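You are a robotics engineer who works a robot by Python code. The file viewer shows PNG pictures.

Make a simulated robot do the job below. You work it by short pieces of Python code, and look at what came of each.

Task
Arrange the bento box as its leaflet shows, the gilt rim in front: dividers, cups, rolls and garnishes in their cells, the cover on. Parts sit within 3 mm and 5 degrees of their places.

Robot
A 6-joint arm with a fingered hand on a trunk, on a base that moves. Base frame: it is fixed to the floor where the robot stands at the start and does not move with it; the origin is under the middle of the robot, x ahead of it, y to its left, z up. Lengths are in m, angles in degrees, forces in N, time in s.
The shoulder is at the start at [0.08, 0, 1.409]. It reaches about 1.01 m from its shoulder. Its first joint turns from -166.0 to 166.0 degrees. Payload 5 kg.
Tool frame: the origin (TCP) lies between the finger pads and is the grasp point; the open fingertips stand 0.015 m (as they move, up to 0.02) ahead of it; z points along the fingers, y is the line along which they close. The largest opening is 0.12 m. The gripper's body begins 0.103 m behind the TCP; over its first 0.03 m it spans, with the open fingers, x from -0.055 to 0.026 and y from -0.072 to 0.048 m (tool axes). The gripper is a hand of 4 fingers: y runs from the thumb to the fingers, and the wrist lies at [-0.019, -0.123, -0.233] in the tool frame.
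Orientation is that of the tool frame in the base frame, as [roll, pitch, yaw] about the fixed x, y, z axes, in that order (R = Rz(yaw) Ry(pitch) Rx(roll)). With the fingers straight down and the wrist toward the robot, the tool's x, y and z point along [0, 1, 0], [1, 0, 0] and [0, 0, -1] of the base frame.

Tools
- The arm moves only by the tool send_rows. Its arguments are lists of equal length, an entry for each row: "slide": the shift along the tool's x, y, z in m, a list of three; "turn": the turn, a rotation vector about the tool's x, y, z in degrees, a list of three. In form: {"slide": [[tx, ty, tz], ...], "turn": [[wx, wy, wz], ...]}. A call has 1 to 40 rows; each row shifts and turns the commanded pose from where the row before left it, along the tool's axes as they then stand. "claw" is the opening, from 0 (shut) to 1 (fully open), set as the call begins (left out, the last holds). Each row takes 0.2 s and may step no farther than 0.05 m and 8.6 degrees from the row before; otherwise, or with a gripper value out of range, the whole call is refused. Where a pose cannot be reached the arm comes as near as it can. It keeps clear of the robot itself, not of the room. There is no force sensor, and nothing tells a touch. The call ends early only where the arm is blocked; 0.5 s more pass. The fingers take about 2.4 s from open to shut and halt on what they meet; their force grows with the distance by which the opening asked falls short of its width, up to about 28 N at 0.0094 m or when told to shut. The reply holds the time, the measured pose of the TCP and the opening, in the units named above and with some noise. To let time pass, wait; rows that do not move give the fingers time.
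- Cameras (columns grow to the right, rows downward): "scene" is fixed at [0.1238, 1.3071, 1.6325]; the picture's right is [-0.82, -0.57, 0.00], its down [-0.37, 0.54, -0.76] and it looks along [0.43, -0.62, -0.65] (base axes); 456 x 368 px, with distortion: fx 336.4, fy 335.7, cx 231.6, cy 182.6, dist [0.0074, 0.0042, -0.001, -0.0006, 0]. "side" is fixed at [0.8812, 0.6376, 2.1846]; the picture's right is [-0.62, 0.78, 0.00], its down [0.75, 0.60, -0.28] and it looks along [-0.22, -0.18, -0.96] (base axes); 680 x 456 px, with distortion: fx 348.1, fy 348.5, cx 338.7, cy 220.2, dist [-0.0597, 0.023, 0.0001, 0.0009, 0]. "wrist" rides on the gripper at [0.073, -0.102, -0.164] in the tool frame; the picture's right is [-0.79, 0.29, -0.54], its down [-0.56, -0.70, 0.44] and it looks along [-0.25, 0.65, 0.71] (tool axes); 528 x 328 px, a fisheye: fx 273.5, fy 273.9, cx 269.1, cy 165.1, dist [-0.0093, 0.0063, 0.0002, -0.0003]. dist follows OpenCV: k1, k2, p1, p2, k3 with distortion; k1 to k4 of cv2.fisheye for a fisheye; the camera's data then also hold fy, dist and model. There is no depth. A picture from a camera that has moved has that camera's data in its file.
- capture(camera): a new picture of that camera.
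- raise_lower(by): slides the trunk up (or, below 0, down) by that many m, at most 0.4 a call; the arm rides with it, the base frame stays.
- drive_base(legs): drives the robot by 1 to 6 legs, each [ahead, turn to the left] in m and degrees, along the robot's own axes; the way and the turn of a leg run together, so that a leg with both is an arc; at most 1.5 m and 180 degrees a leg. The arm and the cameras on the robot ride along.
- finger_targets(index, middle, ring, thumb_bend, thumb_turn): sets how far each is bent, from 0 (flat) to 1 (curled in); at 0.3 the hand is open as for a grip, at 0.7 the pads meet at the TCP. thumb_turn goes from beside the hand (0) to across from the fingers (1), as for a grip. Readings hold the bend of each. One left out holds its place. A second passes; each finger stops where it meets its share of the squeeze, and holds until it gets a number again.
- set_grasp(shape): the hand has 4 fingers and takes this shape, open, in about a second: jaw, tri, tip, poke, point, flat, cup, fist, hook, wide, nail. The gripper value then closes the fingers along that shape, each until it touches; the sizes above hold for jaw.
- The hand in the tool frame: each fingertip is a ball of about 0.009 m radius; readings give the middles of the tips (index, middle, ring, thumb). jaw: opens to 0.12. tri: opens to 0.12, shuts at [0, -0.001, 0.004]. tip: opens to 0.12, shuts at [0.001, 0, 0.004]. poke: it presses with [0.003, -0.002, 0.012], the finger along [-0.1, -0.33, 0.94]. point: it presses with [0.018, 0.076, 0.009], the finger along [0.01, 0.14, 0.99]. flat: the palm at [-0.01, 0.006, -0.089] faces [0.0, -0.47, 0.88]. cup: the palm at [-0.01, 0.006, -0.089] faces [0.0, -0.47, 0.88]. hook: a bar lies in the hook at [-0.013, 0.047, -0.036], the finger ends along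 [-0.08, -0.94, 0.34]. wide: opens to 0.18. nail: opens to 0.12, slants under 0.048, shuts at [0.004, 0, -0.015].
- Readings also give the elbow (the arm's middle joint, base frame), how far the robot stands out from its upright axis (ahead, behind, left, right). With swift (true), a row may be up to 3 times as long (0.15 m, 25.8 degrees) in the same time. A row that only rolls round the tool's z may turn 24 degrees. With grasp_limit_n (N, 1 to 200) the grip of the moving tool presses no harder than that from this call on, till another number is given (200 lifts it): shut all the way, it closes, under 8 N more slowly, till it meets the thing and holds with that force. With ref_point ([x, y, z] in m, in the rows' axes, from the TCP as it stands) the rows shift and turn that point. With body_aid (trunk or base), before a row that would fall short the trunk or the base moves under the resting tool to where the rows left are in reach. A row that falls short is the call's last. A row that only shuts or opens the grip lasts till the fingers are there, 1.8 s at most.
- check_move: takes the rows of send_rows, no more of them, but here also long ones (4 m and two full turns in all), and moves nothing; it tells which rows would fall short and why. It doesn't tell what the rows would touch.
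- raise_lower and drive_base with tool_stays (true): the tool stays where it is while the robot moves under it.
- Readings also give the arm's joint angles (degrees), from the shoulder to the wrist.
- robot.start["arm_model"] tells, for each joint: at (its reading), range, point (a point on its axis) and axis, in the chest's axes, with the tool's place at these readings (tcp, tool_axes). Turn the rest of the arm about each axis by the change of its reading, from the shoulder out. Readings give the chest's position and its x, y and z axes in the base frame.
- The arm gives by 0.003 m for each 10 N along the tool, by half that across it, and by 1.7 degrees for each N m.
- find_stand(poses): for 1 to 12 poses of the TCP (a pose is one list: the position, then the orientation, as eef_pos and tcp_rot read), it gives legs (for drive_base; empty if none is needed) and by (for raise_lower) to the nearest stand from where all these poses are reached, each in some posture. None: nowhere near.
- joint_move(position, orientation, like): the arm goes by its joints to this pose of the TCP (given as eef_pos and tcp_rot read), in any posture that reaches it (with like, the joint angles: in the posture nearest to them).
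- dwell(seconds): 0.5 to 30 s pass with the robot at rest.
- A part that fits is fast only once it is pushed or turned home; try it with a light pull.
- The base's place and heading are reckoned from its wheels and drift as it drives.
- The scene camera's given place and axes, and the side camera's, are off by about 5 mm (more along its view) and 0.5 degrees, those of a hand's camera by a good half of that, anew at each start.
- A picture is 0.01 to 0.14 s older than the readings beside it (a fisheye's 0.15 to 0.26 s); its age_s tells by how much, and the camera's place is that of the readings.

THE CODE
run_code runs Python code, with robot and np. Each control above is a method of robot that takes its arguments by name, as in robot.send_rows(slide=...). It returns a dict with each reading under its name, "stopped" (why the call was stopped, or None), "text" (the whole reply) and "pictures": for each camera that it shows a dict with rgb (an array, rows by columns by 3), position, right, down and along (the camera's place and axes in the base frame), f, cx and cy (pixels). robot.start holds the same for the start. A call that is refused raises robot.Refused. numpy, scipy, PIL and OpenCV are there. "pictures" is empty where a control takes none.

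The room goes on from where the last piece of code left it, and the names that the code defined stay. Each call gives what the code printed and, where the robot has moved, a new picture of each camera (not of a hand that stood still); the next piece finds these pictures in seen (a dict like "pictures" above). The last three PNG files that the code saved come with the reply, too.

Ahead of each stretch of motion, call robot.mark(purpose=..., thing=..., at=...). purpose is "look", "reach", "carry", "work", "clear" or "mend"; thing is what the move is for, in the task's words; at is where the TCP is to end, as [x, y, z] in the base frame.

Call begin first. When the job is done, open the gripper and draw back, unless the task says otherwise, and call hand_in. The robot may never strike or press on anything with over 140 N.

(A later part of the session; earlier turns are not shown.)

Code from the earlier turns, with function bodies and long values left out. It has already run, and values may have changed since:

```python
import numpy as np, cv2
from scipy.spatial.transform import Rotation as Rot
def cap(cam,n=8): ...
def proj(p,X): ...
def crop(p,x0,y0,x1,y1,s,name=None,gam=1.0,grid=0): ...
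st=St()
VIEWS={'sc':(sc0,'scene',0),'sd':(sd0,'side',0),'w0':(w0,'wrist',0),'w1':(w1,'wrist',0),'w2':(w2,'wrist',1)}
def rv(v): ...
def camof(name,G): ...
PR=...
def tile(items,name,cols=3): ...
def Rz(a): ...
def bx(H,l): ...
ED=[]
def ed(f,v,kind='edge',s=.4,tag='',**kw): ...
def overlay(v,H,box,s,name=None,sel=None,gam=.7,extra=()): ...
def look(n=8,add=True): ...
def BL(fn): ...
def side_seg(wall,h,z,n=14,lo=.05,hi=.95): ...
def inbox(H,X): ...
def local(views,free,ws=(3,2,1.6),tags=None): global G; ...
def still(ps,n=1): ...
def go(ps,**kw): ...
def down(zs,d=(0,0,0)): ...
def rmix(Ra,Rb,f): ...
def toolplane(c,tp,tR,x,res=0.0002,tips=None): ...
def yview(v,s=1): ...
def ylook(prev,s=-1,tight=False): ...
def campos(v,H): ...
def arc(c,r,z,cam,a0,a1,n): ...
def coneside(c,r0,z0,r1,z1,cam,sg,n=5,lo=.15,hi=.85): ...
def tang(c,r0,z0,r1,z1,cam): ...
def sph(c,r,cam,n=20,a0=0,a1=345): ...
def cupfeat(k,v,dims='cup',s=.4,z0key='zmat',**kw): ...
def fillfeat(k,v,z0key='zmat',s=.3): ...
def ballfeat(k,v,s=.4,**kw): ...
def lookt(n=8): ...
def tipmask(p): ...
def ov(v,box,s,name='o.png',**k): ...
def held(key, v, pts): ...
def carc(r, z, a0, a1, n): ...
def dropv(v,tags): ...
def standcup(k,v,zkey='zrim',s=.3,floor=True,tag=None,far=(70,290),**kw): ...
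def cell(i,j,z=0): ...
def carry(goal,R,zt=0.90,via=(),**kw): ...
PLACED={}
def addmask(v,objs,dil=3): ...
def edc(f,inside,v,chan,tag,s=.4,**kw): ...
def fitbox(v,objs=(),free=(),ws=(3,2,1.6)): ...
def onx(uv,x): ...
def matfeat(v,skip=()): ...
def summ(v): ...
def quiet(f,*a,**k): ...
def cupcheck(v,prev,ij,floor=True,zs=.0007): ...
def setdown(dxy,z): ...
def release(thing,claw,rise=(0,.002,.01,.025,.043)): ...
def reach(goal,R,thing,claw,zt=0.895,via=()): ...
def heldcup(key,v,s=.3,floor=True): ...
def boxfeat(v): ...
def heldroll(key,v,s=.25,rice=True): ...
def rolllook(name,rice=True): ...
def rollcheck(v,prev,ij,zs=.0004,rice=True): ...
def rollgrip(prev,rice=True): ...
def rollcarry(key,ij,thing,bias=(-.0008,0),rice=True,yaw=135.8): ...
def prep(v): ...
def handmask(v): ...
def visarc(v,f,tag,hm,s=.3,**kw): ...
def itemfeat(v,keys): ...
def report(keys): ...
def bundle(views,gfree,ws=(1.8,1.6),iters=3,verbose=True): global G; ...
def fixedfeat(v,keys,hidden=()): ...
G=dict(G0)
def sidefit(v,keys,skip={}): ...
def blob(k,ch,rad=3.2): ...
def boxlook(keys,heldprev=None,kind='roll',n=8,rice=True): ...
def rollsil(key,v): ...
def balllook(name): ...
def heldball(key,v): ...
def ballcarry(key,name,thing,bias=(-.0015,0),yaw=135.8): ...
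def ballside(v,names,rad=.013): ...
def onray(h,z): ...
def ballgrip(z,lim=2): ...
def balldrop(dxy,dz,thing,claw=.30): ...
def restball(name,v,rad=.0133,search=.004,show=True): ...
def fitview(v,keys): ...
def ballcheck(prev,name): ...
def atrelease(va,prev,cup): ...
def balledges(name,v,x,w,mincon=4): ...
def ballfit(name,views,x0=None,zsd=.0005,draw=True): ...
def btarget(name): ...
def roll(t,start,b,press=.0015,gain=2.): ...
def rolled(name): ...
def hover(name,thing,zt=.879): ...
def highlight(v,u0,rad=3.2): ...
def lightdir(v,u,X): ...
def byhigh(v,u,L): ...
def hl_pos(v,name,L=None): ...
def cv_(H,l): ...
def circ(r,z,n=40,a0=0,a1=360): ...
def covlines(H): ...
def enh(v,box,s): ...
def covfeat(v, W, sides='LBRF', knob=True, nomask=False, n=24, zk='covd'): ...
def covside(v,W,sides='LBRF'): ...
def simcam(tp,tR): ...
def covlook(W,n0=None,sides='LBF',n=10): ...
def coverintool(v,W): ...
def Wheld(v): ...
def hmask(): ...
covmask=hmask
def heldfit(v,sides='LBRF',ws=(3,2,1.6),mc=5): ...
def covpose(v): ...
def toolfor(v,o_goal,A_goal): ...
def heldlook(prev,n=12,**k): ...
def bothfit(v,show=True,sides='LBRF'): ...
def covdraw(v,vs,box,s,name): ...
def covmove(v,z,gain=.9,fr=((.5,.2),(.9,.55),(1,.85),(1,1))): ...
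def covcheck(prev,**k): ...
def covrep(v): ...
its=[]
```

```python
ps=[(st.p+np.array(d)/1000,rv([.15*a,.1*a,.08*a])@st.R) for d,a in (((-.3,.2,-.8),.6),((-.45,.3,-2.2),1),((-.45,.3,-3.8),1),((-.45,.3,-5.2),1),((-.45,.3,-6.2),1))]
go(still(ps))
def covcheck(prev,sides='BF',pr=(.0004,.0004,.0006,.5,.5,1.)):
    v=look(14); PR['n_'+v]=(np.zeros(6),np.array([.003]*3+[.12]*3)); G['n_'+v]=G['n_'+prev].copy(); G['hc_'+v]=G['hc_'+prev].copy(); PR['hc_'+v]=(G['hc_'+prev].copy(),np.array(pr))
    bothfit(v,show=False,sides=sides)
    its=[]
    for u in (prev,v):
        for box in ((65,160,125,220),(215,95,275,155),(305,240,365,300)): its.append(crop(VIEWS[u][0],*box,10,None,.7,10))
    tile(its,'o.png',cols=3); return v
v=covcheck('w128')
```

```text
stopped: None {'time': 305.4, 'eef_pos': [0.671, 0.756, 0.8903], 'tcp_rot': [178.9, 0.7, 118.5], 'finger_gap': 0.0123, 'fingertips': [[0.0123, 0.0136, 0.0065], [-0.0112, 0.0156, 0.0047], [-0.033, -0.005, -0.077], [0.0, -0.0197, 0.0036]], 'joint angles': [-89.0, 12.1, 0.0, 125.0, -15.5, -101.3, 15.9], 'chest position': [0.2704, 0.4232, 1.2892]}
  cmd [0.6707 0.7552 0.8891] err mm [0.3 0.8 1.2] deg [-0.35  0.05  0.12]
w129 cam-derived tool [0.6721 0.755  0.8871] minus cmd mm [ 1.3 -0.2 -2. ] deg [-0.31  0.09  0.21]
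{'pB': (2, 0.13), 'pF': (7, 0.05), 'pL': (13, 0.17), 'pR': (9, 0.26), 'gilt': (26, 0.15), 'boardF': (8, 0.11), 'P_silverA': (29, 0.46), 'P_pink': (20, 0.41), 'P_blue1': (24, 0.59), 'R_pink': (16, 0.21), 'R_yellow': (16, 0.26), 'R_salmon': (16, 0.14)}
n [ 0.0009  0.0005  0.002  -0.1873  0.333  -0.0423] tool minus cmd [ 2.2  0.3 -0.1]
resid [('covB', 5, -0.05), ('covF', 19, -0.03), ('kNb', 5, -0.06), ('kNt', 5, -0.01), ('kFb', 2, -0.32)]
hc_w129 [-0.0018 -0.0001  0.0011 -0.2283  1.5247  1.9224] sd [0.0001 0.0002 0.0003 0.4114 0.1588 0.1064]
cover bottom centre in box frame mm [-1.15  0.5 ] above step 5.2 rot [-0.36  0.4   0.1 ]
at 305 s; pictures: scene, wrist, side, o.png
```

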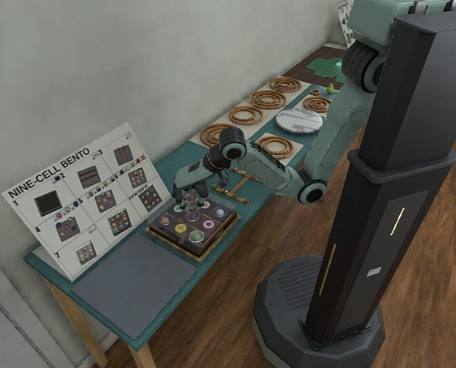

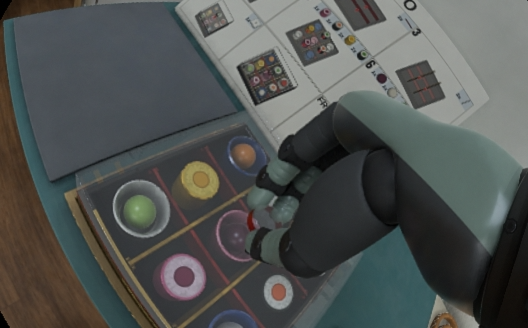

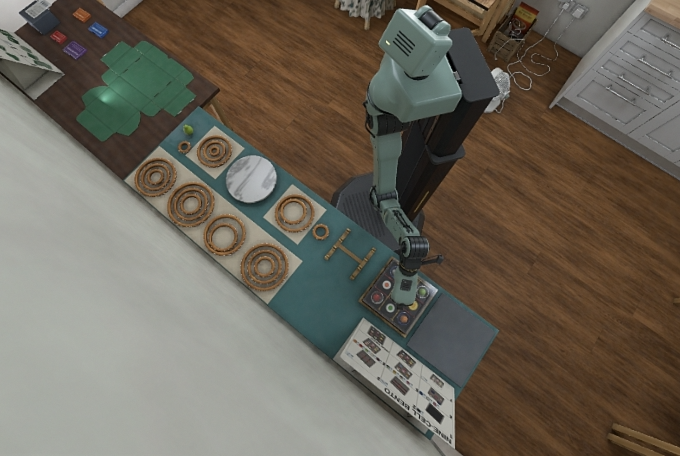

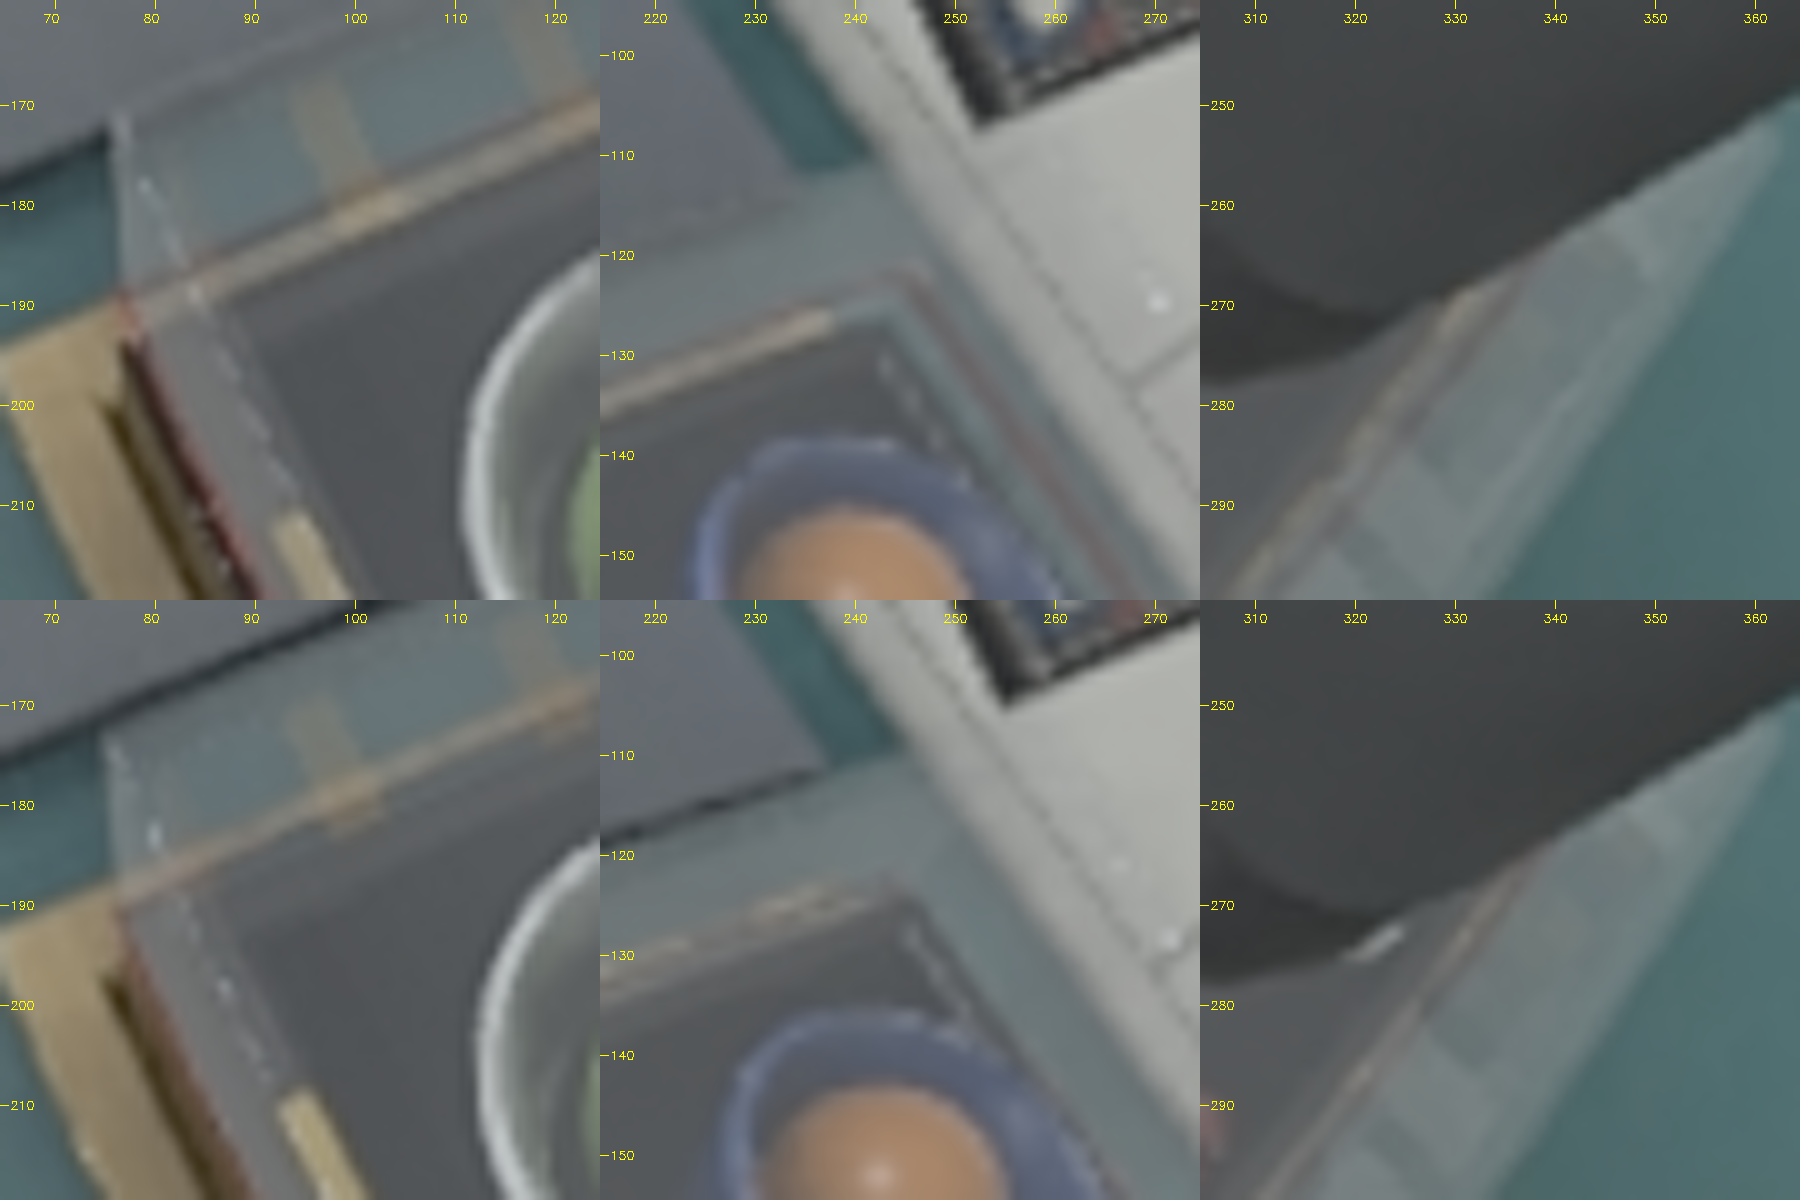

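```python
ps=[(st.p+np.array(d)/1000,st.R) for d in ((.1,0,-1),(.3,-.1,-2.4),(.4,-.2,-3.8),(.4,-.2,-5),(.4,-.2,-5.8))]
go(still(ps))
v=covcheck('w129',sides='F',pr=(.0006,.0006,.001,.5,.5,1.))
VIEWS['s_c3']=(cap('side',32),'side',0); VIEWS['c_c3']=(cap('scene',32),'scene',0)
covdraw(v,'c_c3',(140,180,245,268),9,'b.png')
```

```text
stopped: None {'time': 306.8, 'eef_pos': [0.6701, 0.7547, 0.8875], 'tcp_rot': [178.7, 0.5, 118.3], 'finger_gap': 0.0124, 'fingertips': [[0.0118, 0.014, 0.0043], [-0.0112, 0.0156, 0.0047], [-0.033, -0.005, -0.077], [0.0, -0.0197, 0.0036]], 'joint angles': [-89.0, 11.8, 0.0, 124.9, -15.4, -100.6, 16.1], 'chest position': [0.2713, 0.4231, 1.2876]}
  cmd [0.6711 0.755  0.8833] err mm [-1.  -0.3  4.2] deg [-0.08 -0.03 -0.08]
w130 cam-derived tool [0.6721 0.755  0.886 ] minus cmd mm [0.9 0.  2.7] deg [-0.14 -0.1   0.19]
{'pB': (2, 0.04), 'pF': (7, 0.07), 'pL': (14, 0.14), 'pR': (9, 0.22), 'gilt': (26, 0.22), 'boardF': (8, 0.24), 'P_silverA': (29, 0.35), 'P_pink': (20, 0.54), 'P_blue1': (24, 0.77), 'R_pink': (16, 0.2), 'R_yellow': (16, 0.26), 'R_salmon': (16, 0.16)}
n [ 0.0008  0.0002  0.0007 -0.1193  0.2309 -0.0597] tool minus cmd [1.7 0.3 3.3]
resid [('covF', 19, -0.01), ('kNb', 5, -0.03), ('kNt', 5, 0.01)]
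hc_w130 [-0.0018 -0.0001  0.0018 -0.2595  1.7743  1.6984] sd [0.0003 0.0002 0.0006 0.4881 0.3559 0.1114]
cover bottom centre in box frame mm [-1.19  0.51] above step 3.4 rot [-0.15  0.36 -0.15]
at 307 s; pictures: scene, wrist, side, o.png, b.png
```

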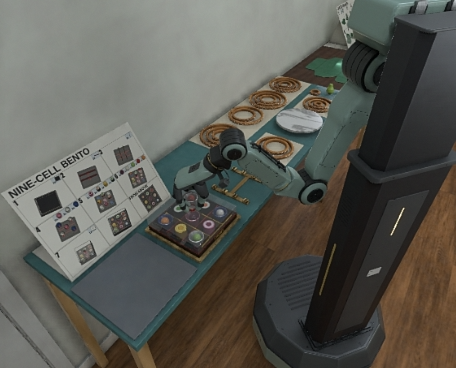

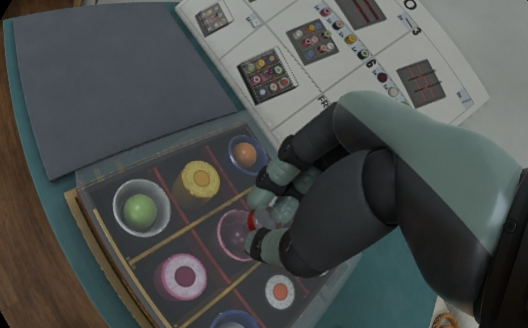

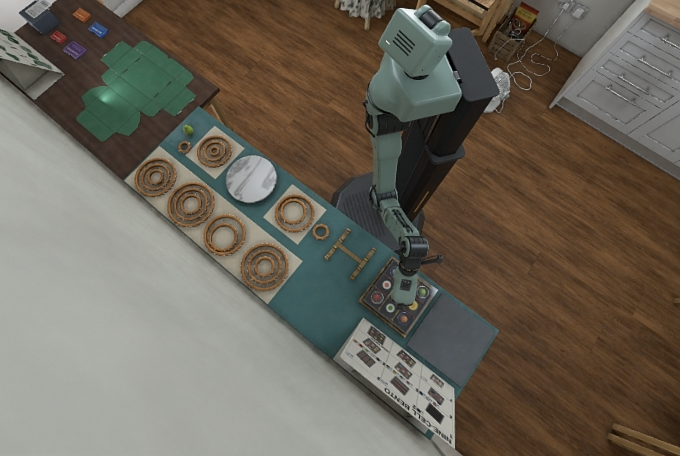

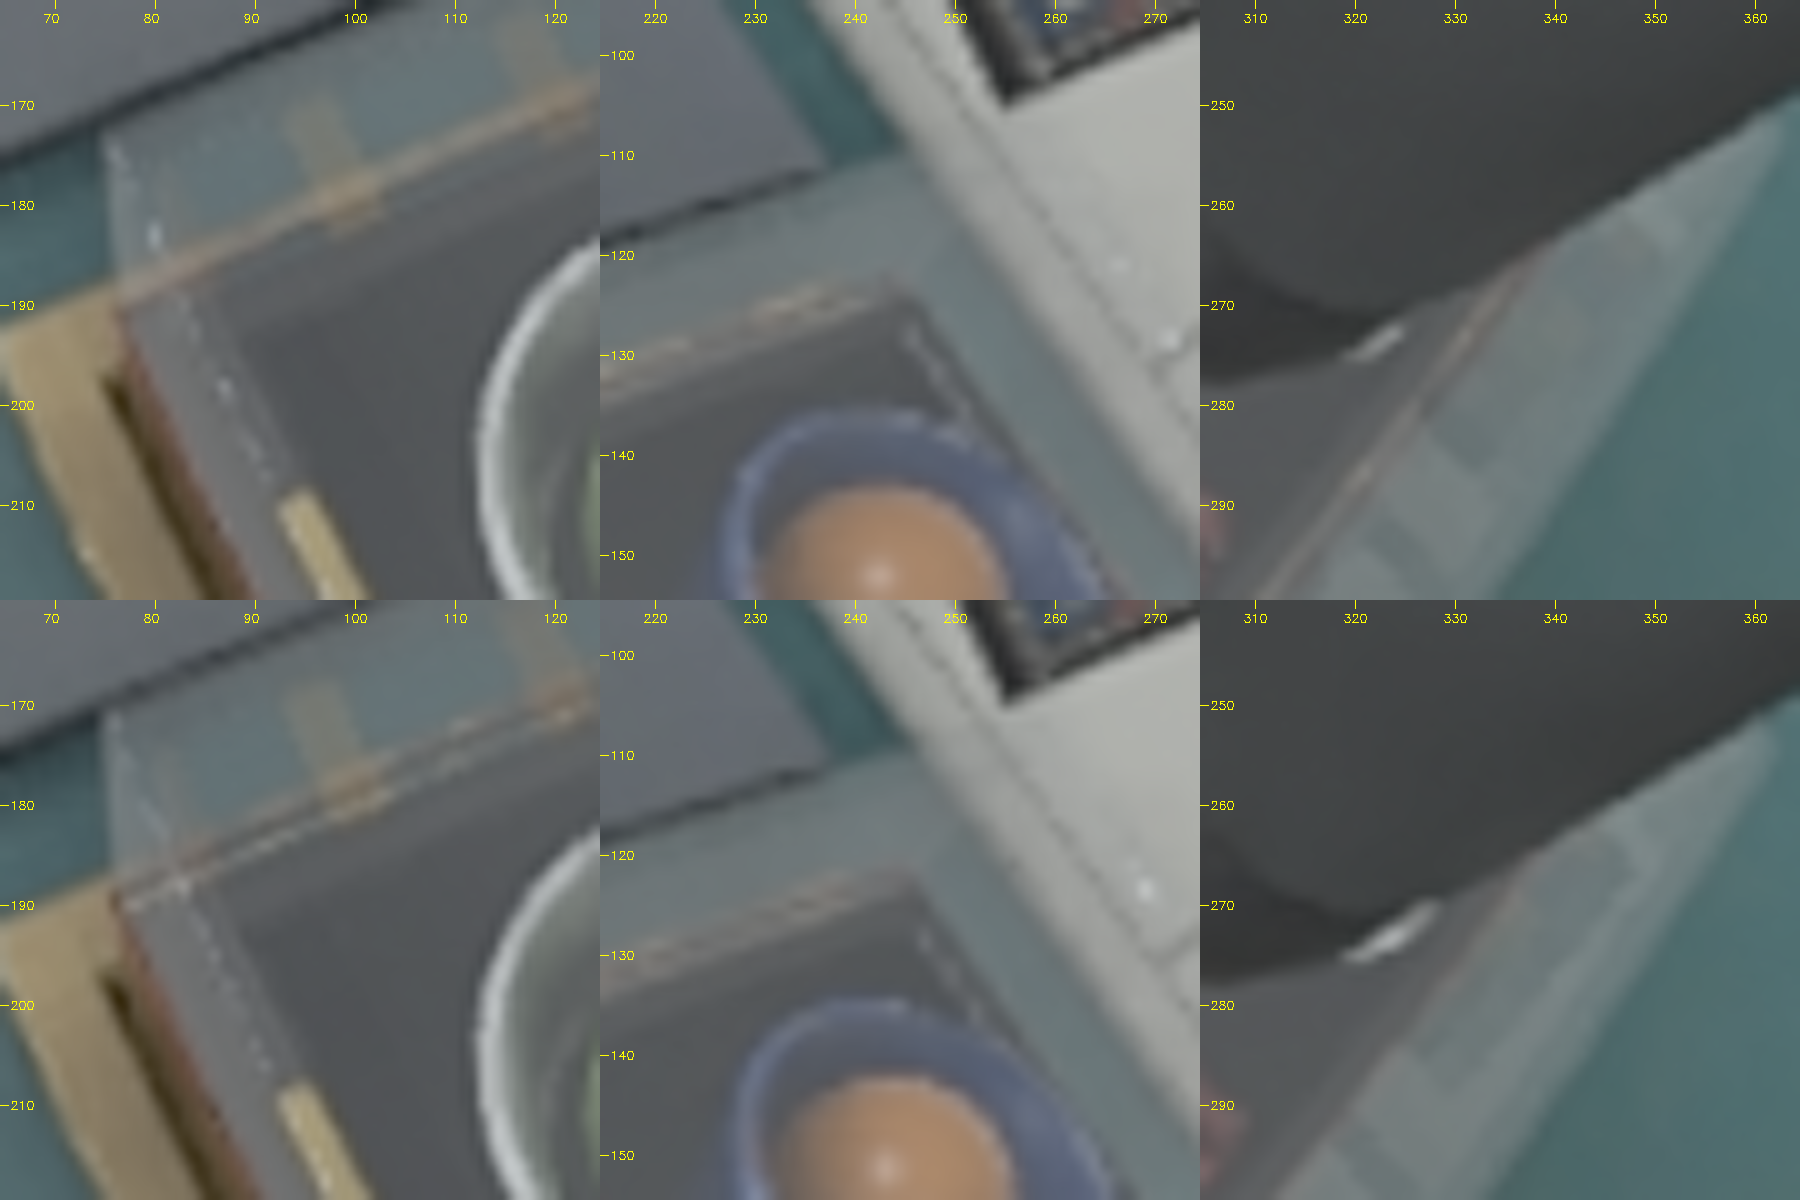

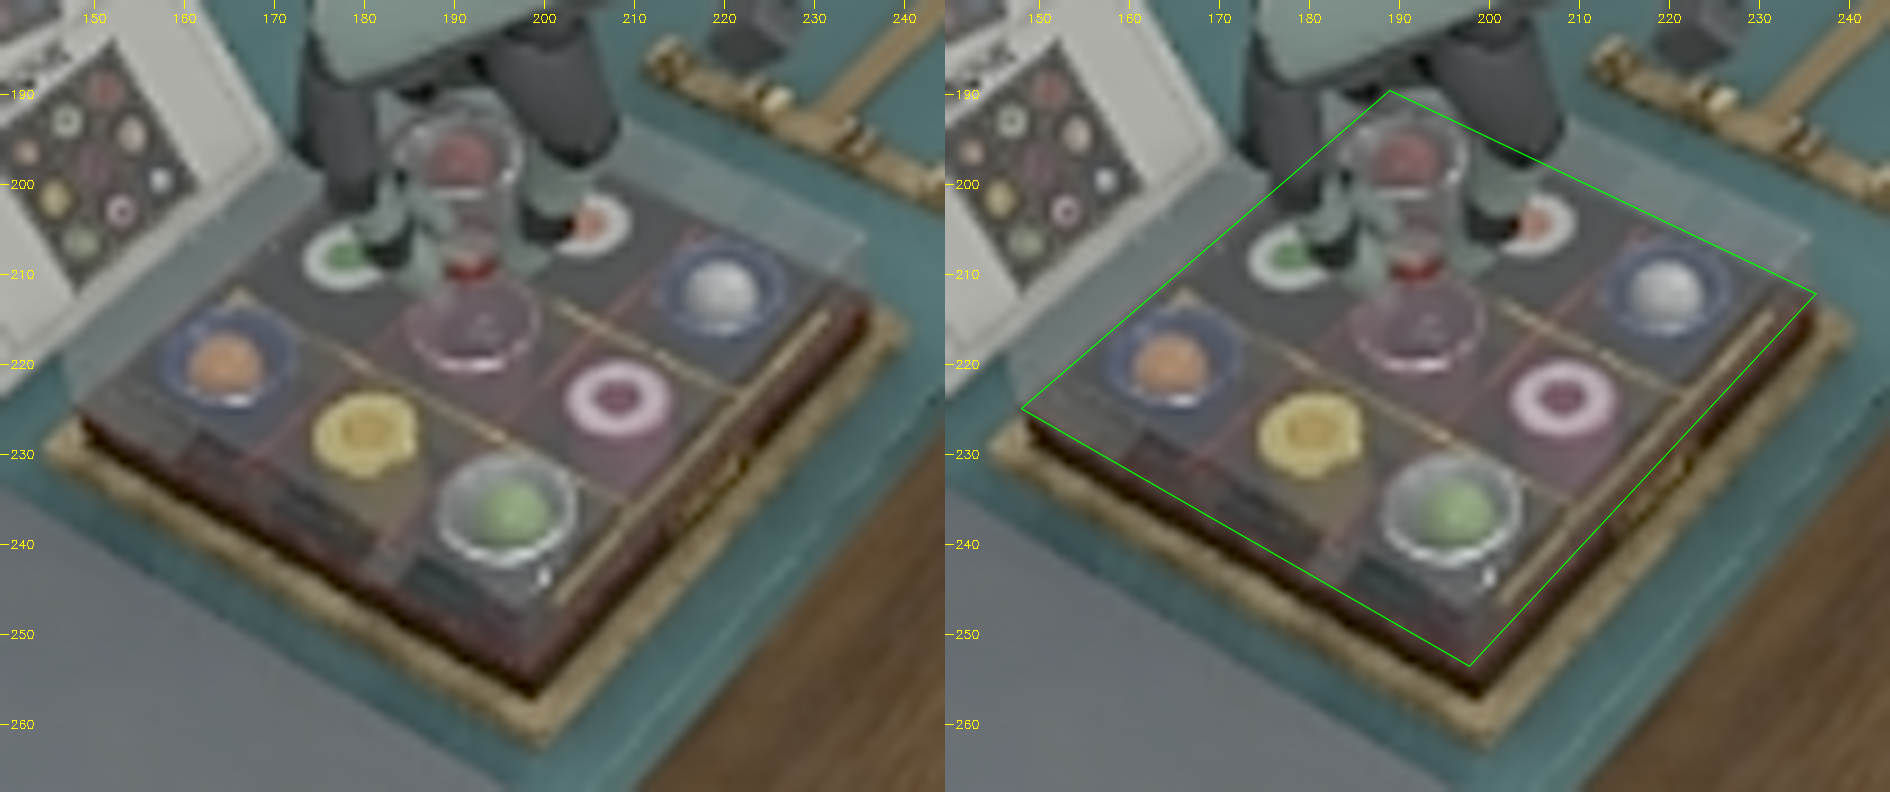

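```python
def boxlines():
    return [bx(G,side_seg(w,h,z,lo=0,hi=1,n=30)) for w in 'LBRF' for h,z in ((.0988,.8338),(.1023,.8267),(.1023,.8113),(.1121,.8113))]
its=[]
for v,box in (('w122',(20,110,110,200)),('w125',(25,115,115,205))):
    its+= [crop(VIEWS[v][0],*box,10,None,.5,10), overlay(v,G,box,10,None,sel=[],extra=boxlines(),gam=.5)]
tile(its,'o.png',cols=2)
# views that look at the box's walls from low and outside
for v,(p,k,e) in VIEWS.items():
    if k=='wrist':
        c=camof(v,G); b_=inbox(G,c['position']); X=bx(G,[[-.1023,-.1023,.8267],[-.1023,.1023,.8267],[.1023,-.1023,.8267]]); u=proj(c,X); ins=(u[:,0]>5)&(u[:,0]<523)&(u[:,1]>5)&(u[:,1]<323)
        if ins.any() and (b_[0]<-.17 or abs(b_[1])>.17): print(v,b_.round(3),ins.astype(int),end=' | ')
```

```text
w0 [-0.386 -0.222  1.2  ] [1 1 1] | w1 [-0.642 -0.471  1.078] [1 0 1] | w2 [-0.217 -0.119  1.079] [1 1 1] | w3 [-0.188 -0.175  1.023] [1 0 1] | w4 [-0.188 -0.174  0.99 ] [1 0 1] | w10 [-0.151 -0.176  1.013] [1 0 1] | w11 [-0.149 -0.177  1.01 ] [1 0 1] | w12 [-0.154 -0.175  0.987] [1 0 1] | w17 [-0.11  -0.176  0.981] [0 0 1] | w25 [-0.075 -0.176  0.985] [0 0 1] | w26 [-0.08  -0.175  0.972] [0 0 1] | w47 [-0.19  -0.084  1.017] [1 1 1] | w48 [-0.188 -0.084  1.011] [1 1 1] | w49 [-0.189 -0.087  1.052] [1 1 1] | w52 [-0.19   0.042  1.017] [0 1 1] | w53 [-0.191  0.041  1.012] [0 1 1] | w54 [-0.191  0.04   1.049] [0 1 1] | w67 [-0.185 -0.022  1.016] [0 1 1] | w68 [-0.188 -0.021  1.006] [0 1 1] | w69 [-0.189 -0.022  1.046] [0 1 1] | w101 [-0.187 -0.085  1.034] [1 1 1] | w102 [-0.189 -0.083  1.025] [1 1 1] | w103 [-0.19  -0.084  1.055] [1 1 1] | w106 [-0.191  0.037  1.031] [0 1 1] | w107 [-0.19   0.039  1.024] [0 1 1] | w108 [-0.19   0.04   1.054] [0 1 1] | w121 [ 0.059 -0.226  1.049] [0 0 1] | w122 [ 0.061 -0.222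  1.05 ] [0 0 1] | w123 [ 0.06  -0.224  1.025] [0 0 1] | w124 [ 0.06  -0.223  1.024] [0 0 1] | w125 [ 0.055 -0.225  1.068] [0 0 1] | w126 [ 0.055 -0.225  1.068] [0 0 1] |
at 307 s; pictures: o.png
```

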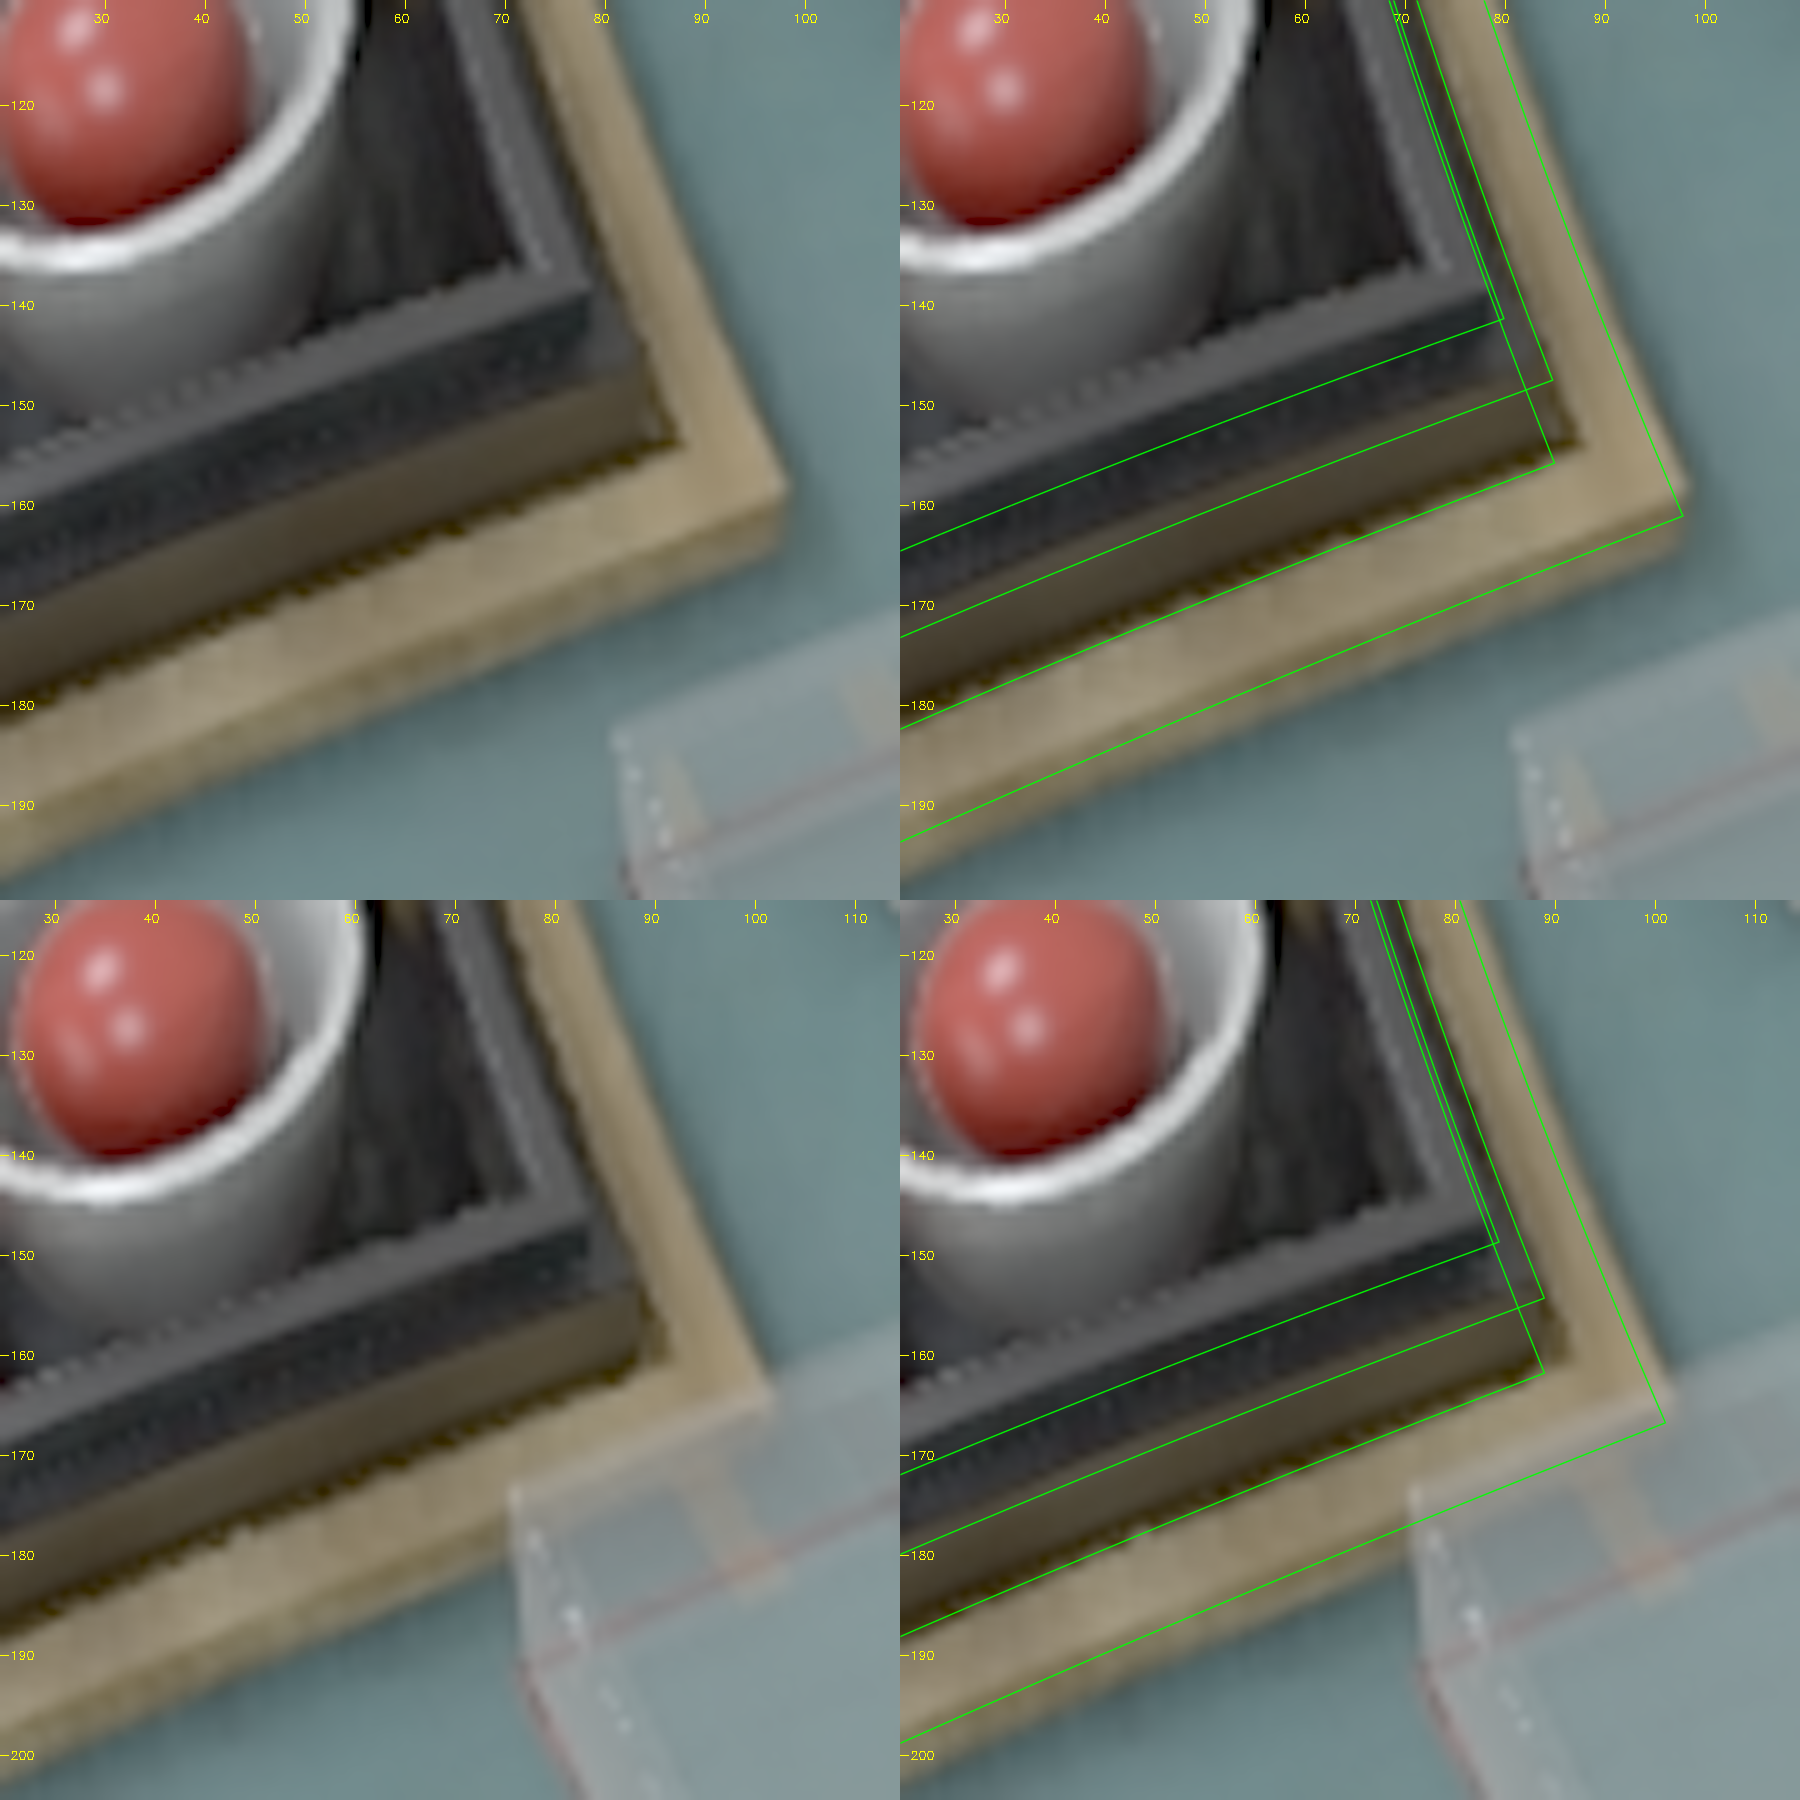

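```python
robot.mark(purpose='work',thing='cover',at=[.6711,.755,.88])
go(still(down([.0012,.0026,.0036])))
v=covcheck('w130',sides='F',pr=(.0006,.0006,.001,.5,.5,1.))
VIEWS['c_c4']=(cap('scene',32),'scene',0)
a,b_=VIEWS['c_c3'][0]['f32'],VIEWS['c_c4'][0]['f32']
box=(140,180,245,268); x0,y0,x1,y1=box
df=np.clip(128+6*(b_*(a[y0:y1,x0:x1].mean()/b_[y0:y1,x0:x1].mean())-a),0,255)
tile([crop(VIEWS['c_c4'][0],*box,9,None,.6,10),crop({'f32':df},*box,9,None,1,10)],'b.png',cols=2)
```

```text
stopped: None {'time': 307.7, 'eef_pos': [0.6698, 0.7551, 0.887], 'tcp_rot': [178.2, 0.3, 118.4], 'finger_gap': 0.0132, 'fingertips': [[0.0107, 0.014, 0.005], [-0.0112, 0.0156, 0.0047], [-0.033, -0.005, -0.077], [0.0, -0.0197, 0.0036]], 'joint angles': [-88.9, 11.4, 0.0, 125.0, -15.2, -99.9, 16.3], 'chest position': [0.2688, 0.4232, 1.2888]}
  cmd [0.6711 0.755  0.8797] err mm [-1.3  0.1  7.3] deg [ 0.33 -0.38  0.03]
w131 cam-derived tool [0.6729 0.7558 0.8863] minus cmd mm [1.8 0.8 6.6] deg [ 0.28 -0.39  0.23]
{'pB': (2, 0.14), 'pF': (6, 0.07), 'pL': (13, 0.18), 'pR': (9, 0.2), 'gilt': (26, 0.19), 'boardF': (8, 0.24), 'P_silverA': (29, 0.52), 'P_pink': (20, 0.4), 'P_blue1': (24, 0.73), 'R_pink': (16, 0.21), 'R_yellow': (16, 0.22), 'R_salmon': (16, 0.15)}
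n [-0.0003  0.0001  0.0001 -0.1977  0.3697  0.0226] tool minus cmd [1.4 0.9 6.7]
resid [('covF', 18, -0.0), ('kNb', 5, -0.08), ('kNt', 5, 0.02), ('kFb', 1, -0.16)]
hc_w131 [-0.0016 -0.0006  0.0021 -0.3347  1.9158  1.5237] sd [0.0003 0.0002 0.0005 0.4869 0.3362 0.1178]
cover bottom centre in box frame mm [-1.31  0.81] above step 3.5 rot [ 0.12  0.35 -0.21]
at 308 s; pictures: scene, wrist, side, o.png, b.png
```

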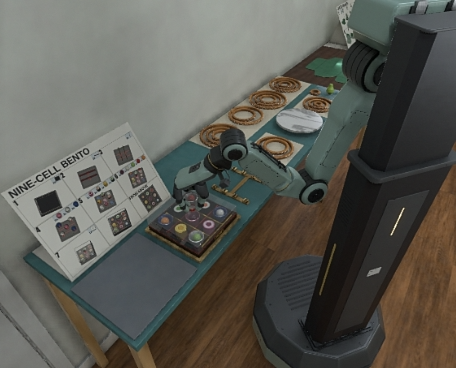

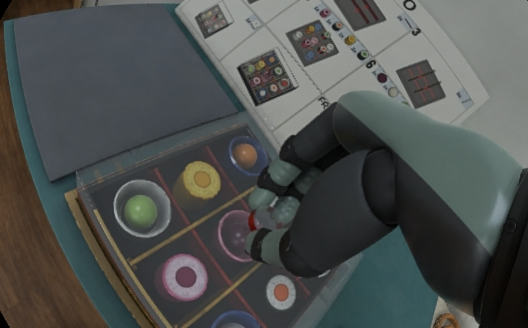

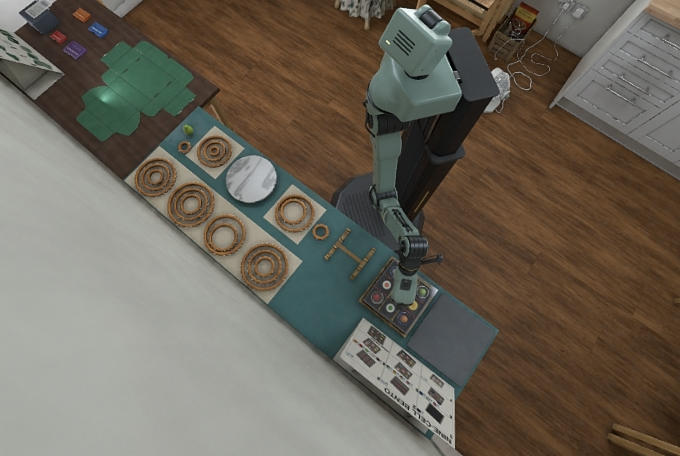

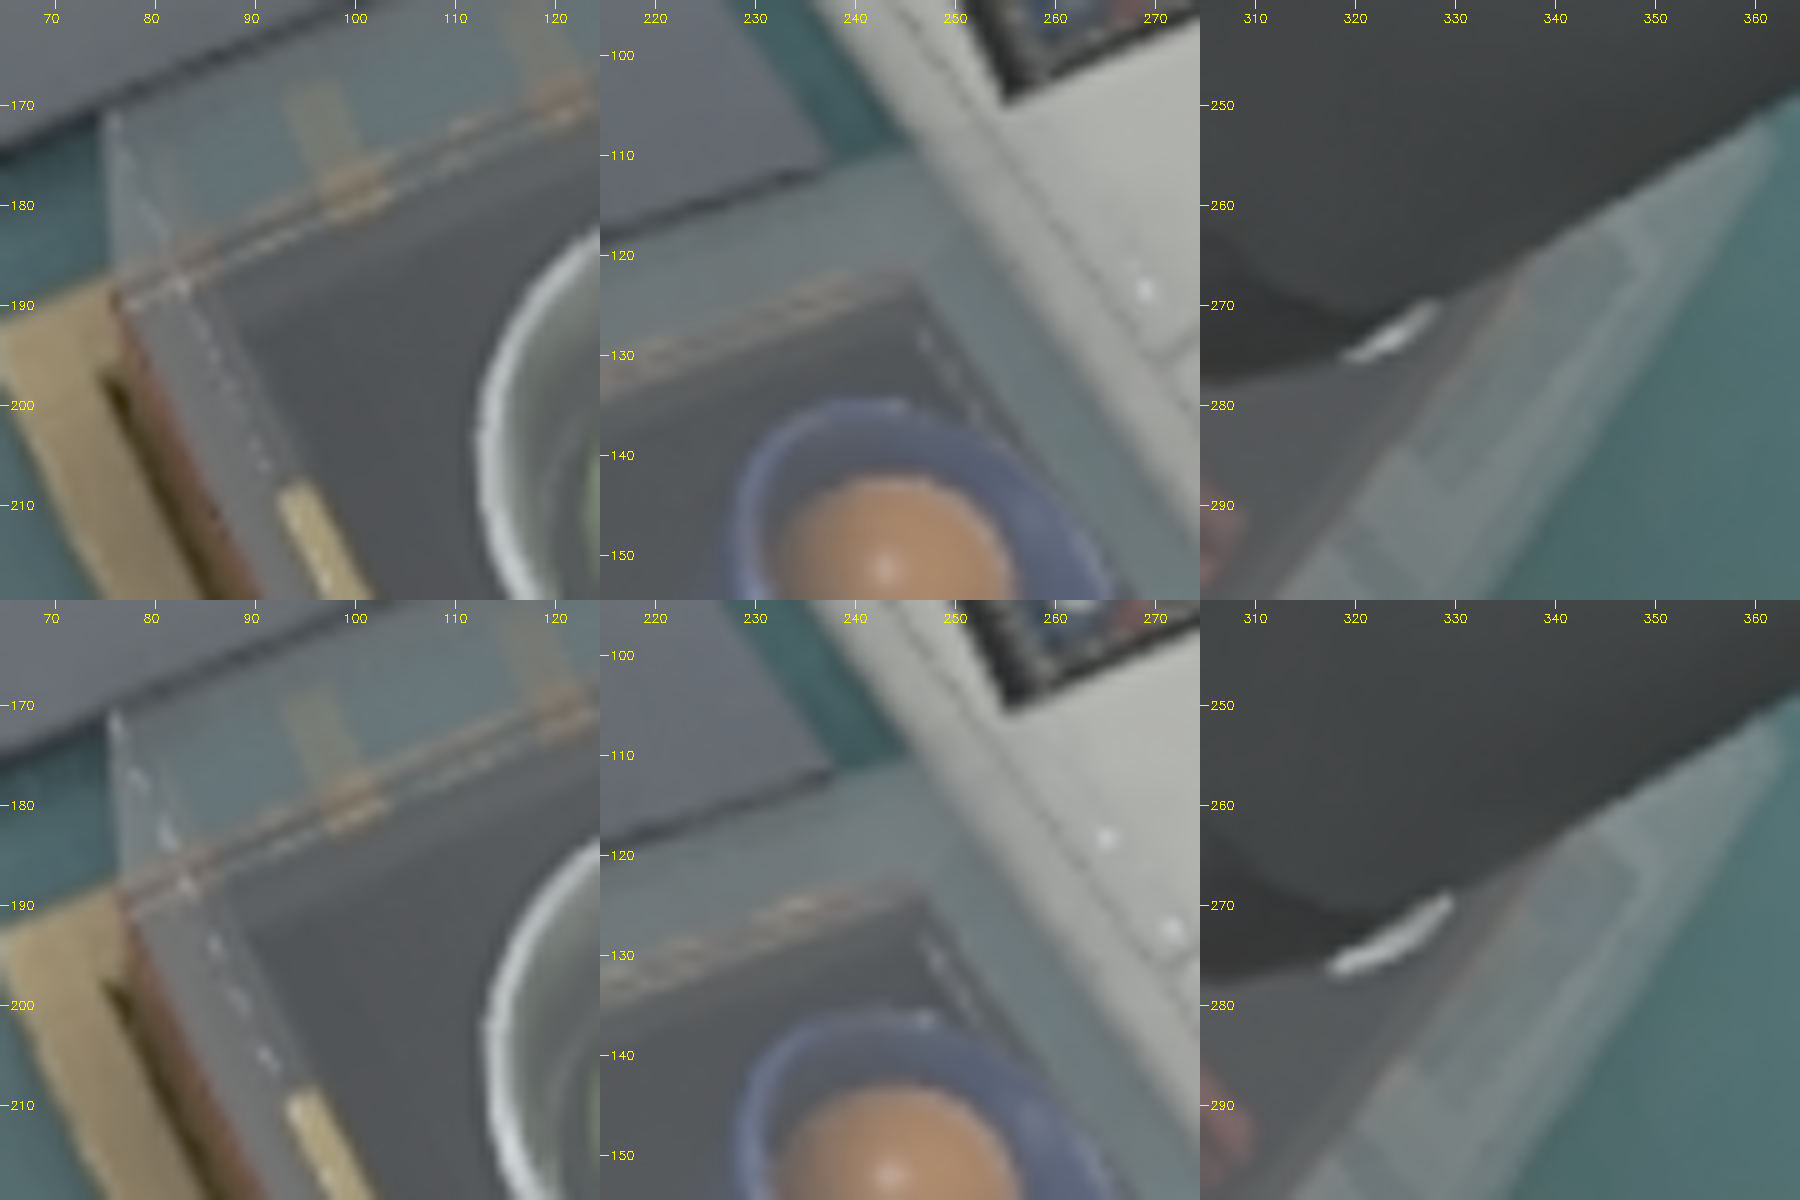

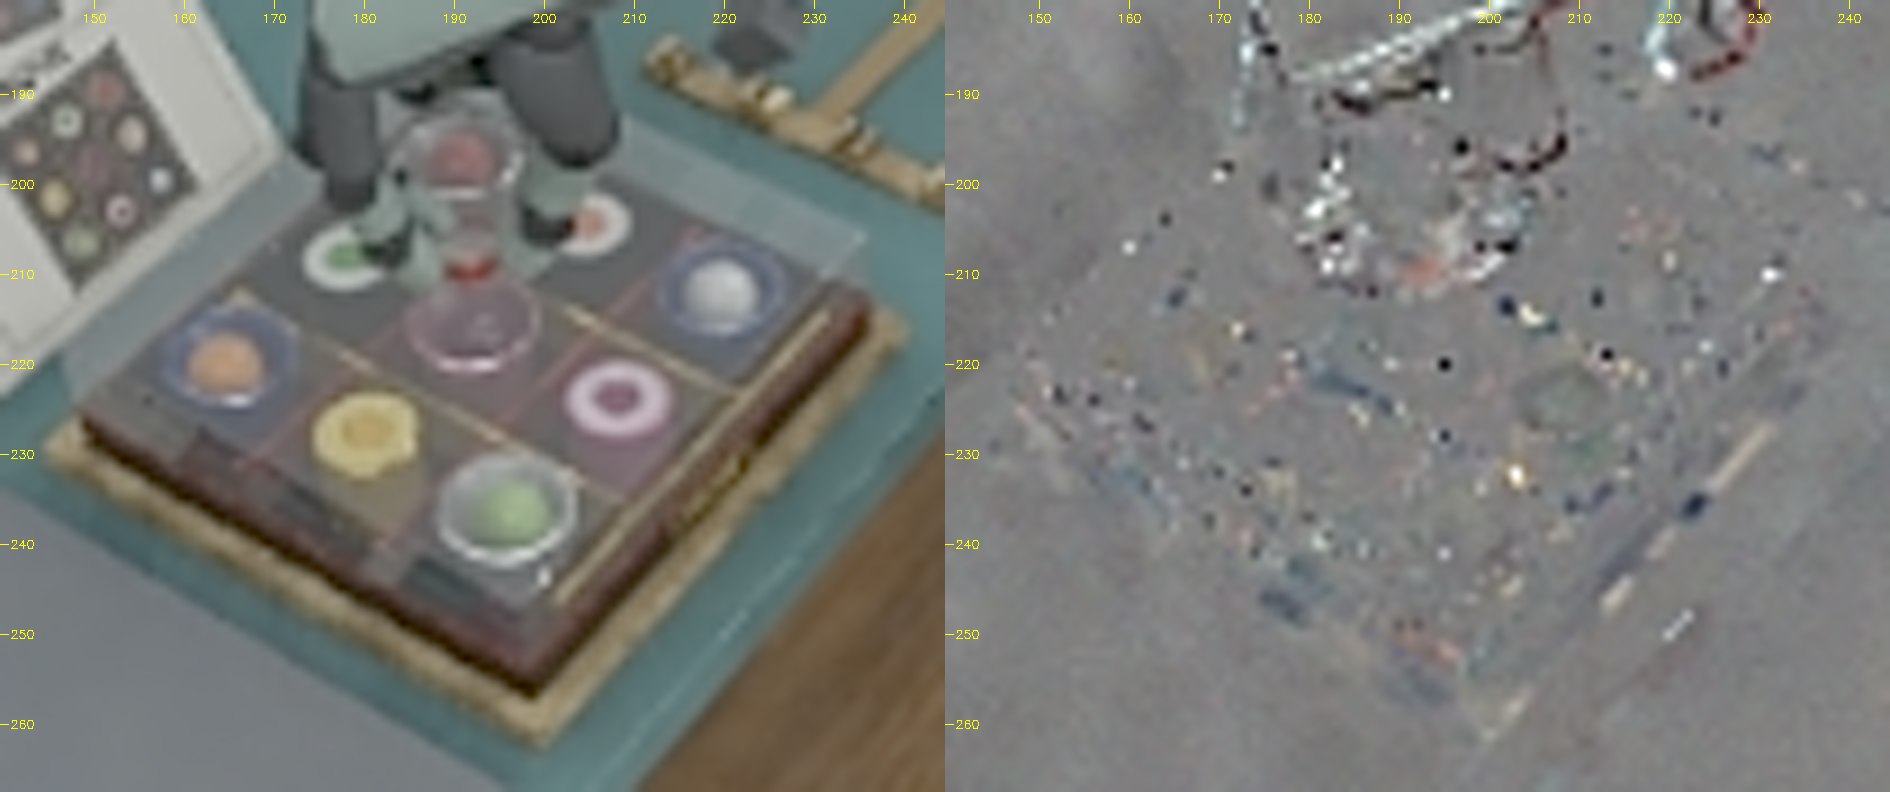

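```python
G['rs']=np.array([.093,.0975,.8345,.1015,.827]); PR['rs']=(G['rs'].copy(),np.array([.001,.003,.002,.003,.005]))
def wallfeat(v,w,kinds,lo=.03,hi=.97):
    c=camof(v,G)
    for k in kinds:
        f={'ri':lambda H:side_seg(w,H['rs'][0],H['rs'][2],n=30,lo=lo,hi=hi),'ro':lambda H:side_seg(w,H['rs'][1],H['rs'][2],n=30,lo=lo,hi=hi),
           'rb':lambda H:side_seg(w,H['rs'][1],H['rs'][4],n=30,lo=lo,hi=hi),'so':lambda H:side_seg(w,H['rs'][3],H['rs'][4],n=30,lo=lo,hi=hi),
           'bo':lambda H:side_seg(w,H['board'][0],H['board'][1],n=30,lo=lo,hi=hi)}[k]
        ed(BL(f),v,tag=k+w,s=.4,mincon=4,nomask=True)
def profile(v,w,lo,hi,zs=None,h=None):
    # mean colour along the wall, on a path of (half size, z) pairs
    c=camof(v,G); out=[]
    for hh,z in zip(h,zs):
        X=bx(G,side_seg(w,hh,z,n=60,lo=lo,hi=hi)); u=proj(c,X); ok=(u[:,0]>2)&(u[:,0]<525)&(u[:,1]>2)&(u[:,1]<325)
        out.append(cv2.remap(c['f32'],u[ok,0][None].astype(np.float32),u[ok,1][None].astype(np.float32),cv2.INTER_CUBIC)[0].mean(0))
    return np.array(out)
keepn={v:G['n_'+v].copy() for v in ('w122','w123','w125')}
its=[]
for v in ('w122','w125'):
    ED[:]=[e for e in ED if e['v']!=v]; VIEWS[v][0]['mask']=covmask()
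    G['n_'+v]=np.array([.0015,.001,0,0,0,0]); PR['n_'+v]=(np.zeros(6),np.array([.003]*3+[.15]*3))
    addmask(v,list(PLACED.values())); wallfeat(v,'R',['bo'],lo=.03,hi=.45); wallfeat(v,'B',['bo'])
    quiet(local,[v],['n_'+v],ws=(3,2)); itemfeat(v,['P_silverB','R_green','P_blue1']); local([v],['n_'+v],ws=(2.5,2,1.6))
    its.append(overlay(v,G,(0,0,130,215),5,None,gam=.55,extra=[bx(G,side_seg(w,h,z,lo=0,hi=1,n=30)) for w in 'BR' for h,z in ((.093,.8345),(.0975,.8345),(.1015,.827))]))
    its.append(crop(VIEWS[v][0],0,0,130,215,5,None,.55))
tile(its,'o.png',cols=4); print(G['gilt'],G['gw'],G['pB'],G['dv'])
```

```text
resid [('boR', 29, 0.08), ('boB', 30, -0.16), ('P_silverB', 20, 0.15), ('P_silverB', 9, 0.17), ('R_green', 16, 0.02), ('P_blue1', 13, -0.24), ('P_blue1', 9, -0.11)]
n_w122 [ 0.0014  0.0012 -0.0009  0.1071  0.4391  0.0449] sd [0.0002 0.0002 0.0004 0.0775 0.0982 0.0491]
resid [('boR', 30, 0.06), ('boB', 30, -0.2), ('P_silverB', 19, 0.06), ('P_silverB', 9, 0.12), ('R_green', 16, -0.0), ('P_blue1', 20, -0.15), ('P_blue1', 9, -0.02)]
n_w125 [ 0.0017  0.0005 -0.0037  0.2167  0.363  -0.062 ] sd [0.0002 0.0002 0.0005 0.0818 0.1006 0.0474]
[0.096  0.0804 0.8355] 0.0016941463774922737 [0.0312 0.     0.8338 0.8335 0.2838] [0.0926 0.8289 0.8049 0.0015]
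at 308 s; pictures: none, as the robot has not moved
```

View /tmp/o.png

```text
The path /tmp/o.png does not exist. Please provide a valid path.
```

```python
import os; print(os.getcwd())
tile(its,'o2.png',cols=4)
```

```text
/workdir/runs/start0
at 308 s; pictures: none, as the robot has not moved
```

```python
print([a.shape for a in its]); tile(its[:2],'a.png',cols=2); tile(its[2:],'b.png',cols=2)
```

```text
[(1075, 650, 3), (1075, 650, 3), (1075, 650, 3), (1075, 650, 3)]
at 308 s; pictures: a.png, b.png
```

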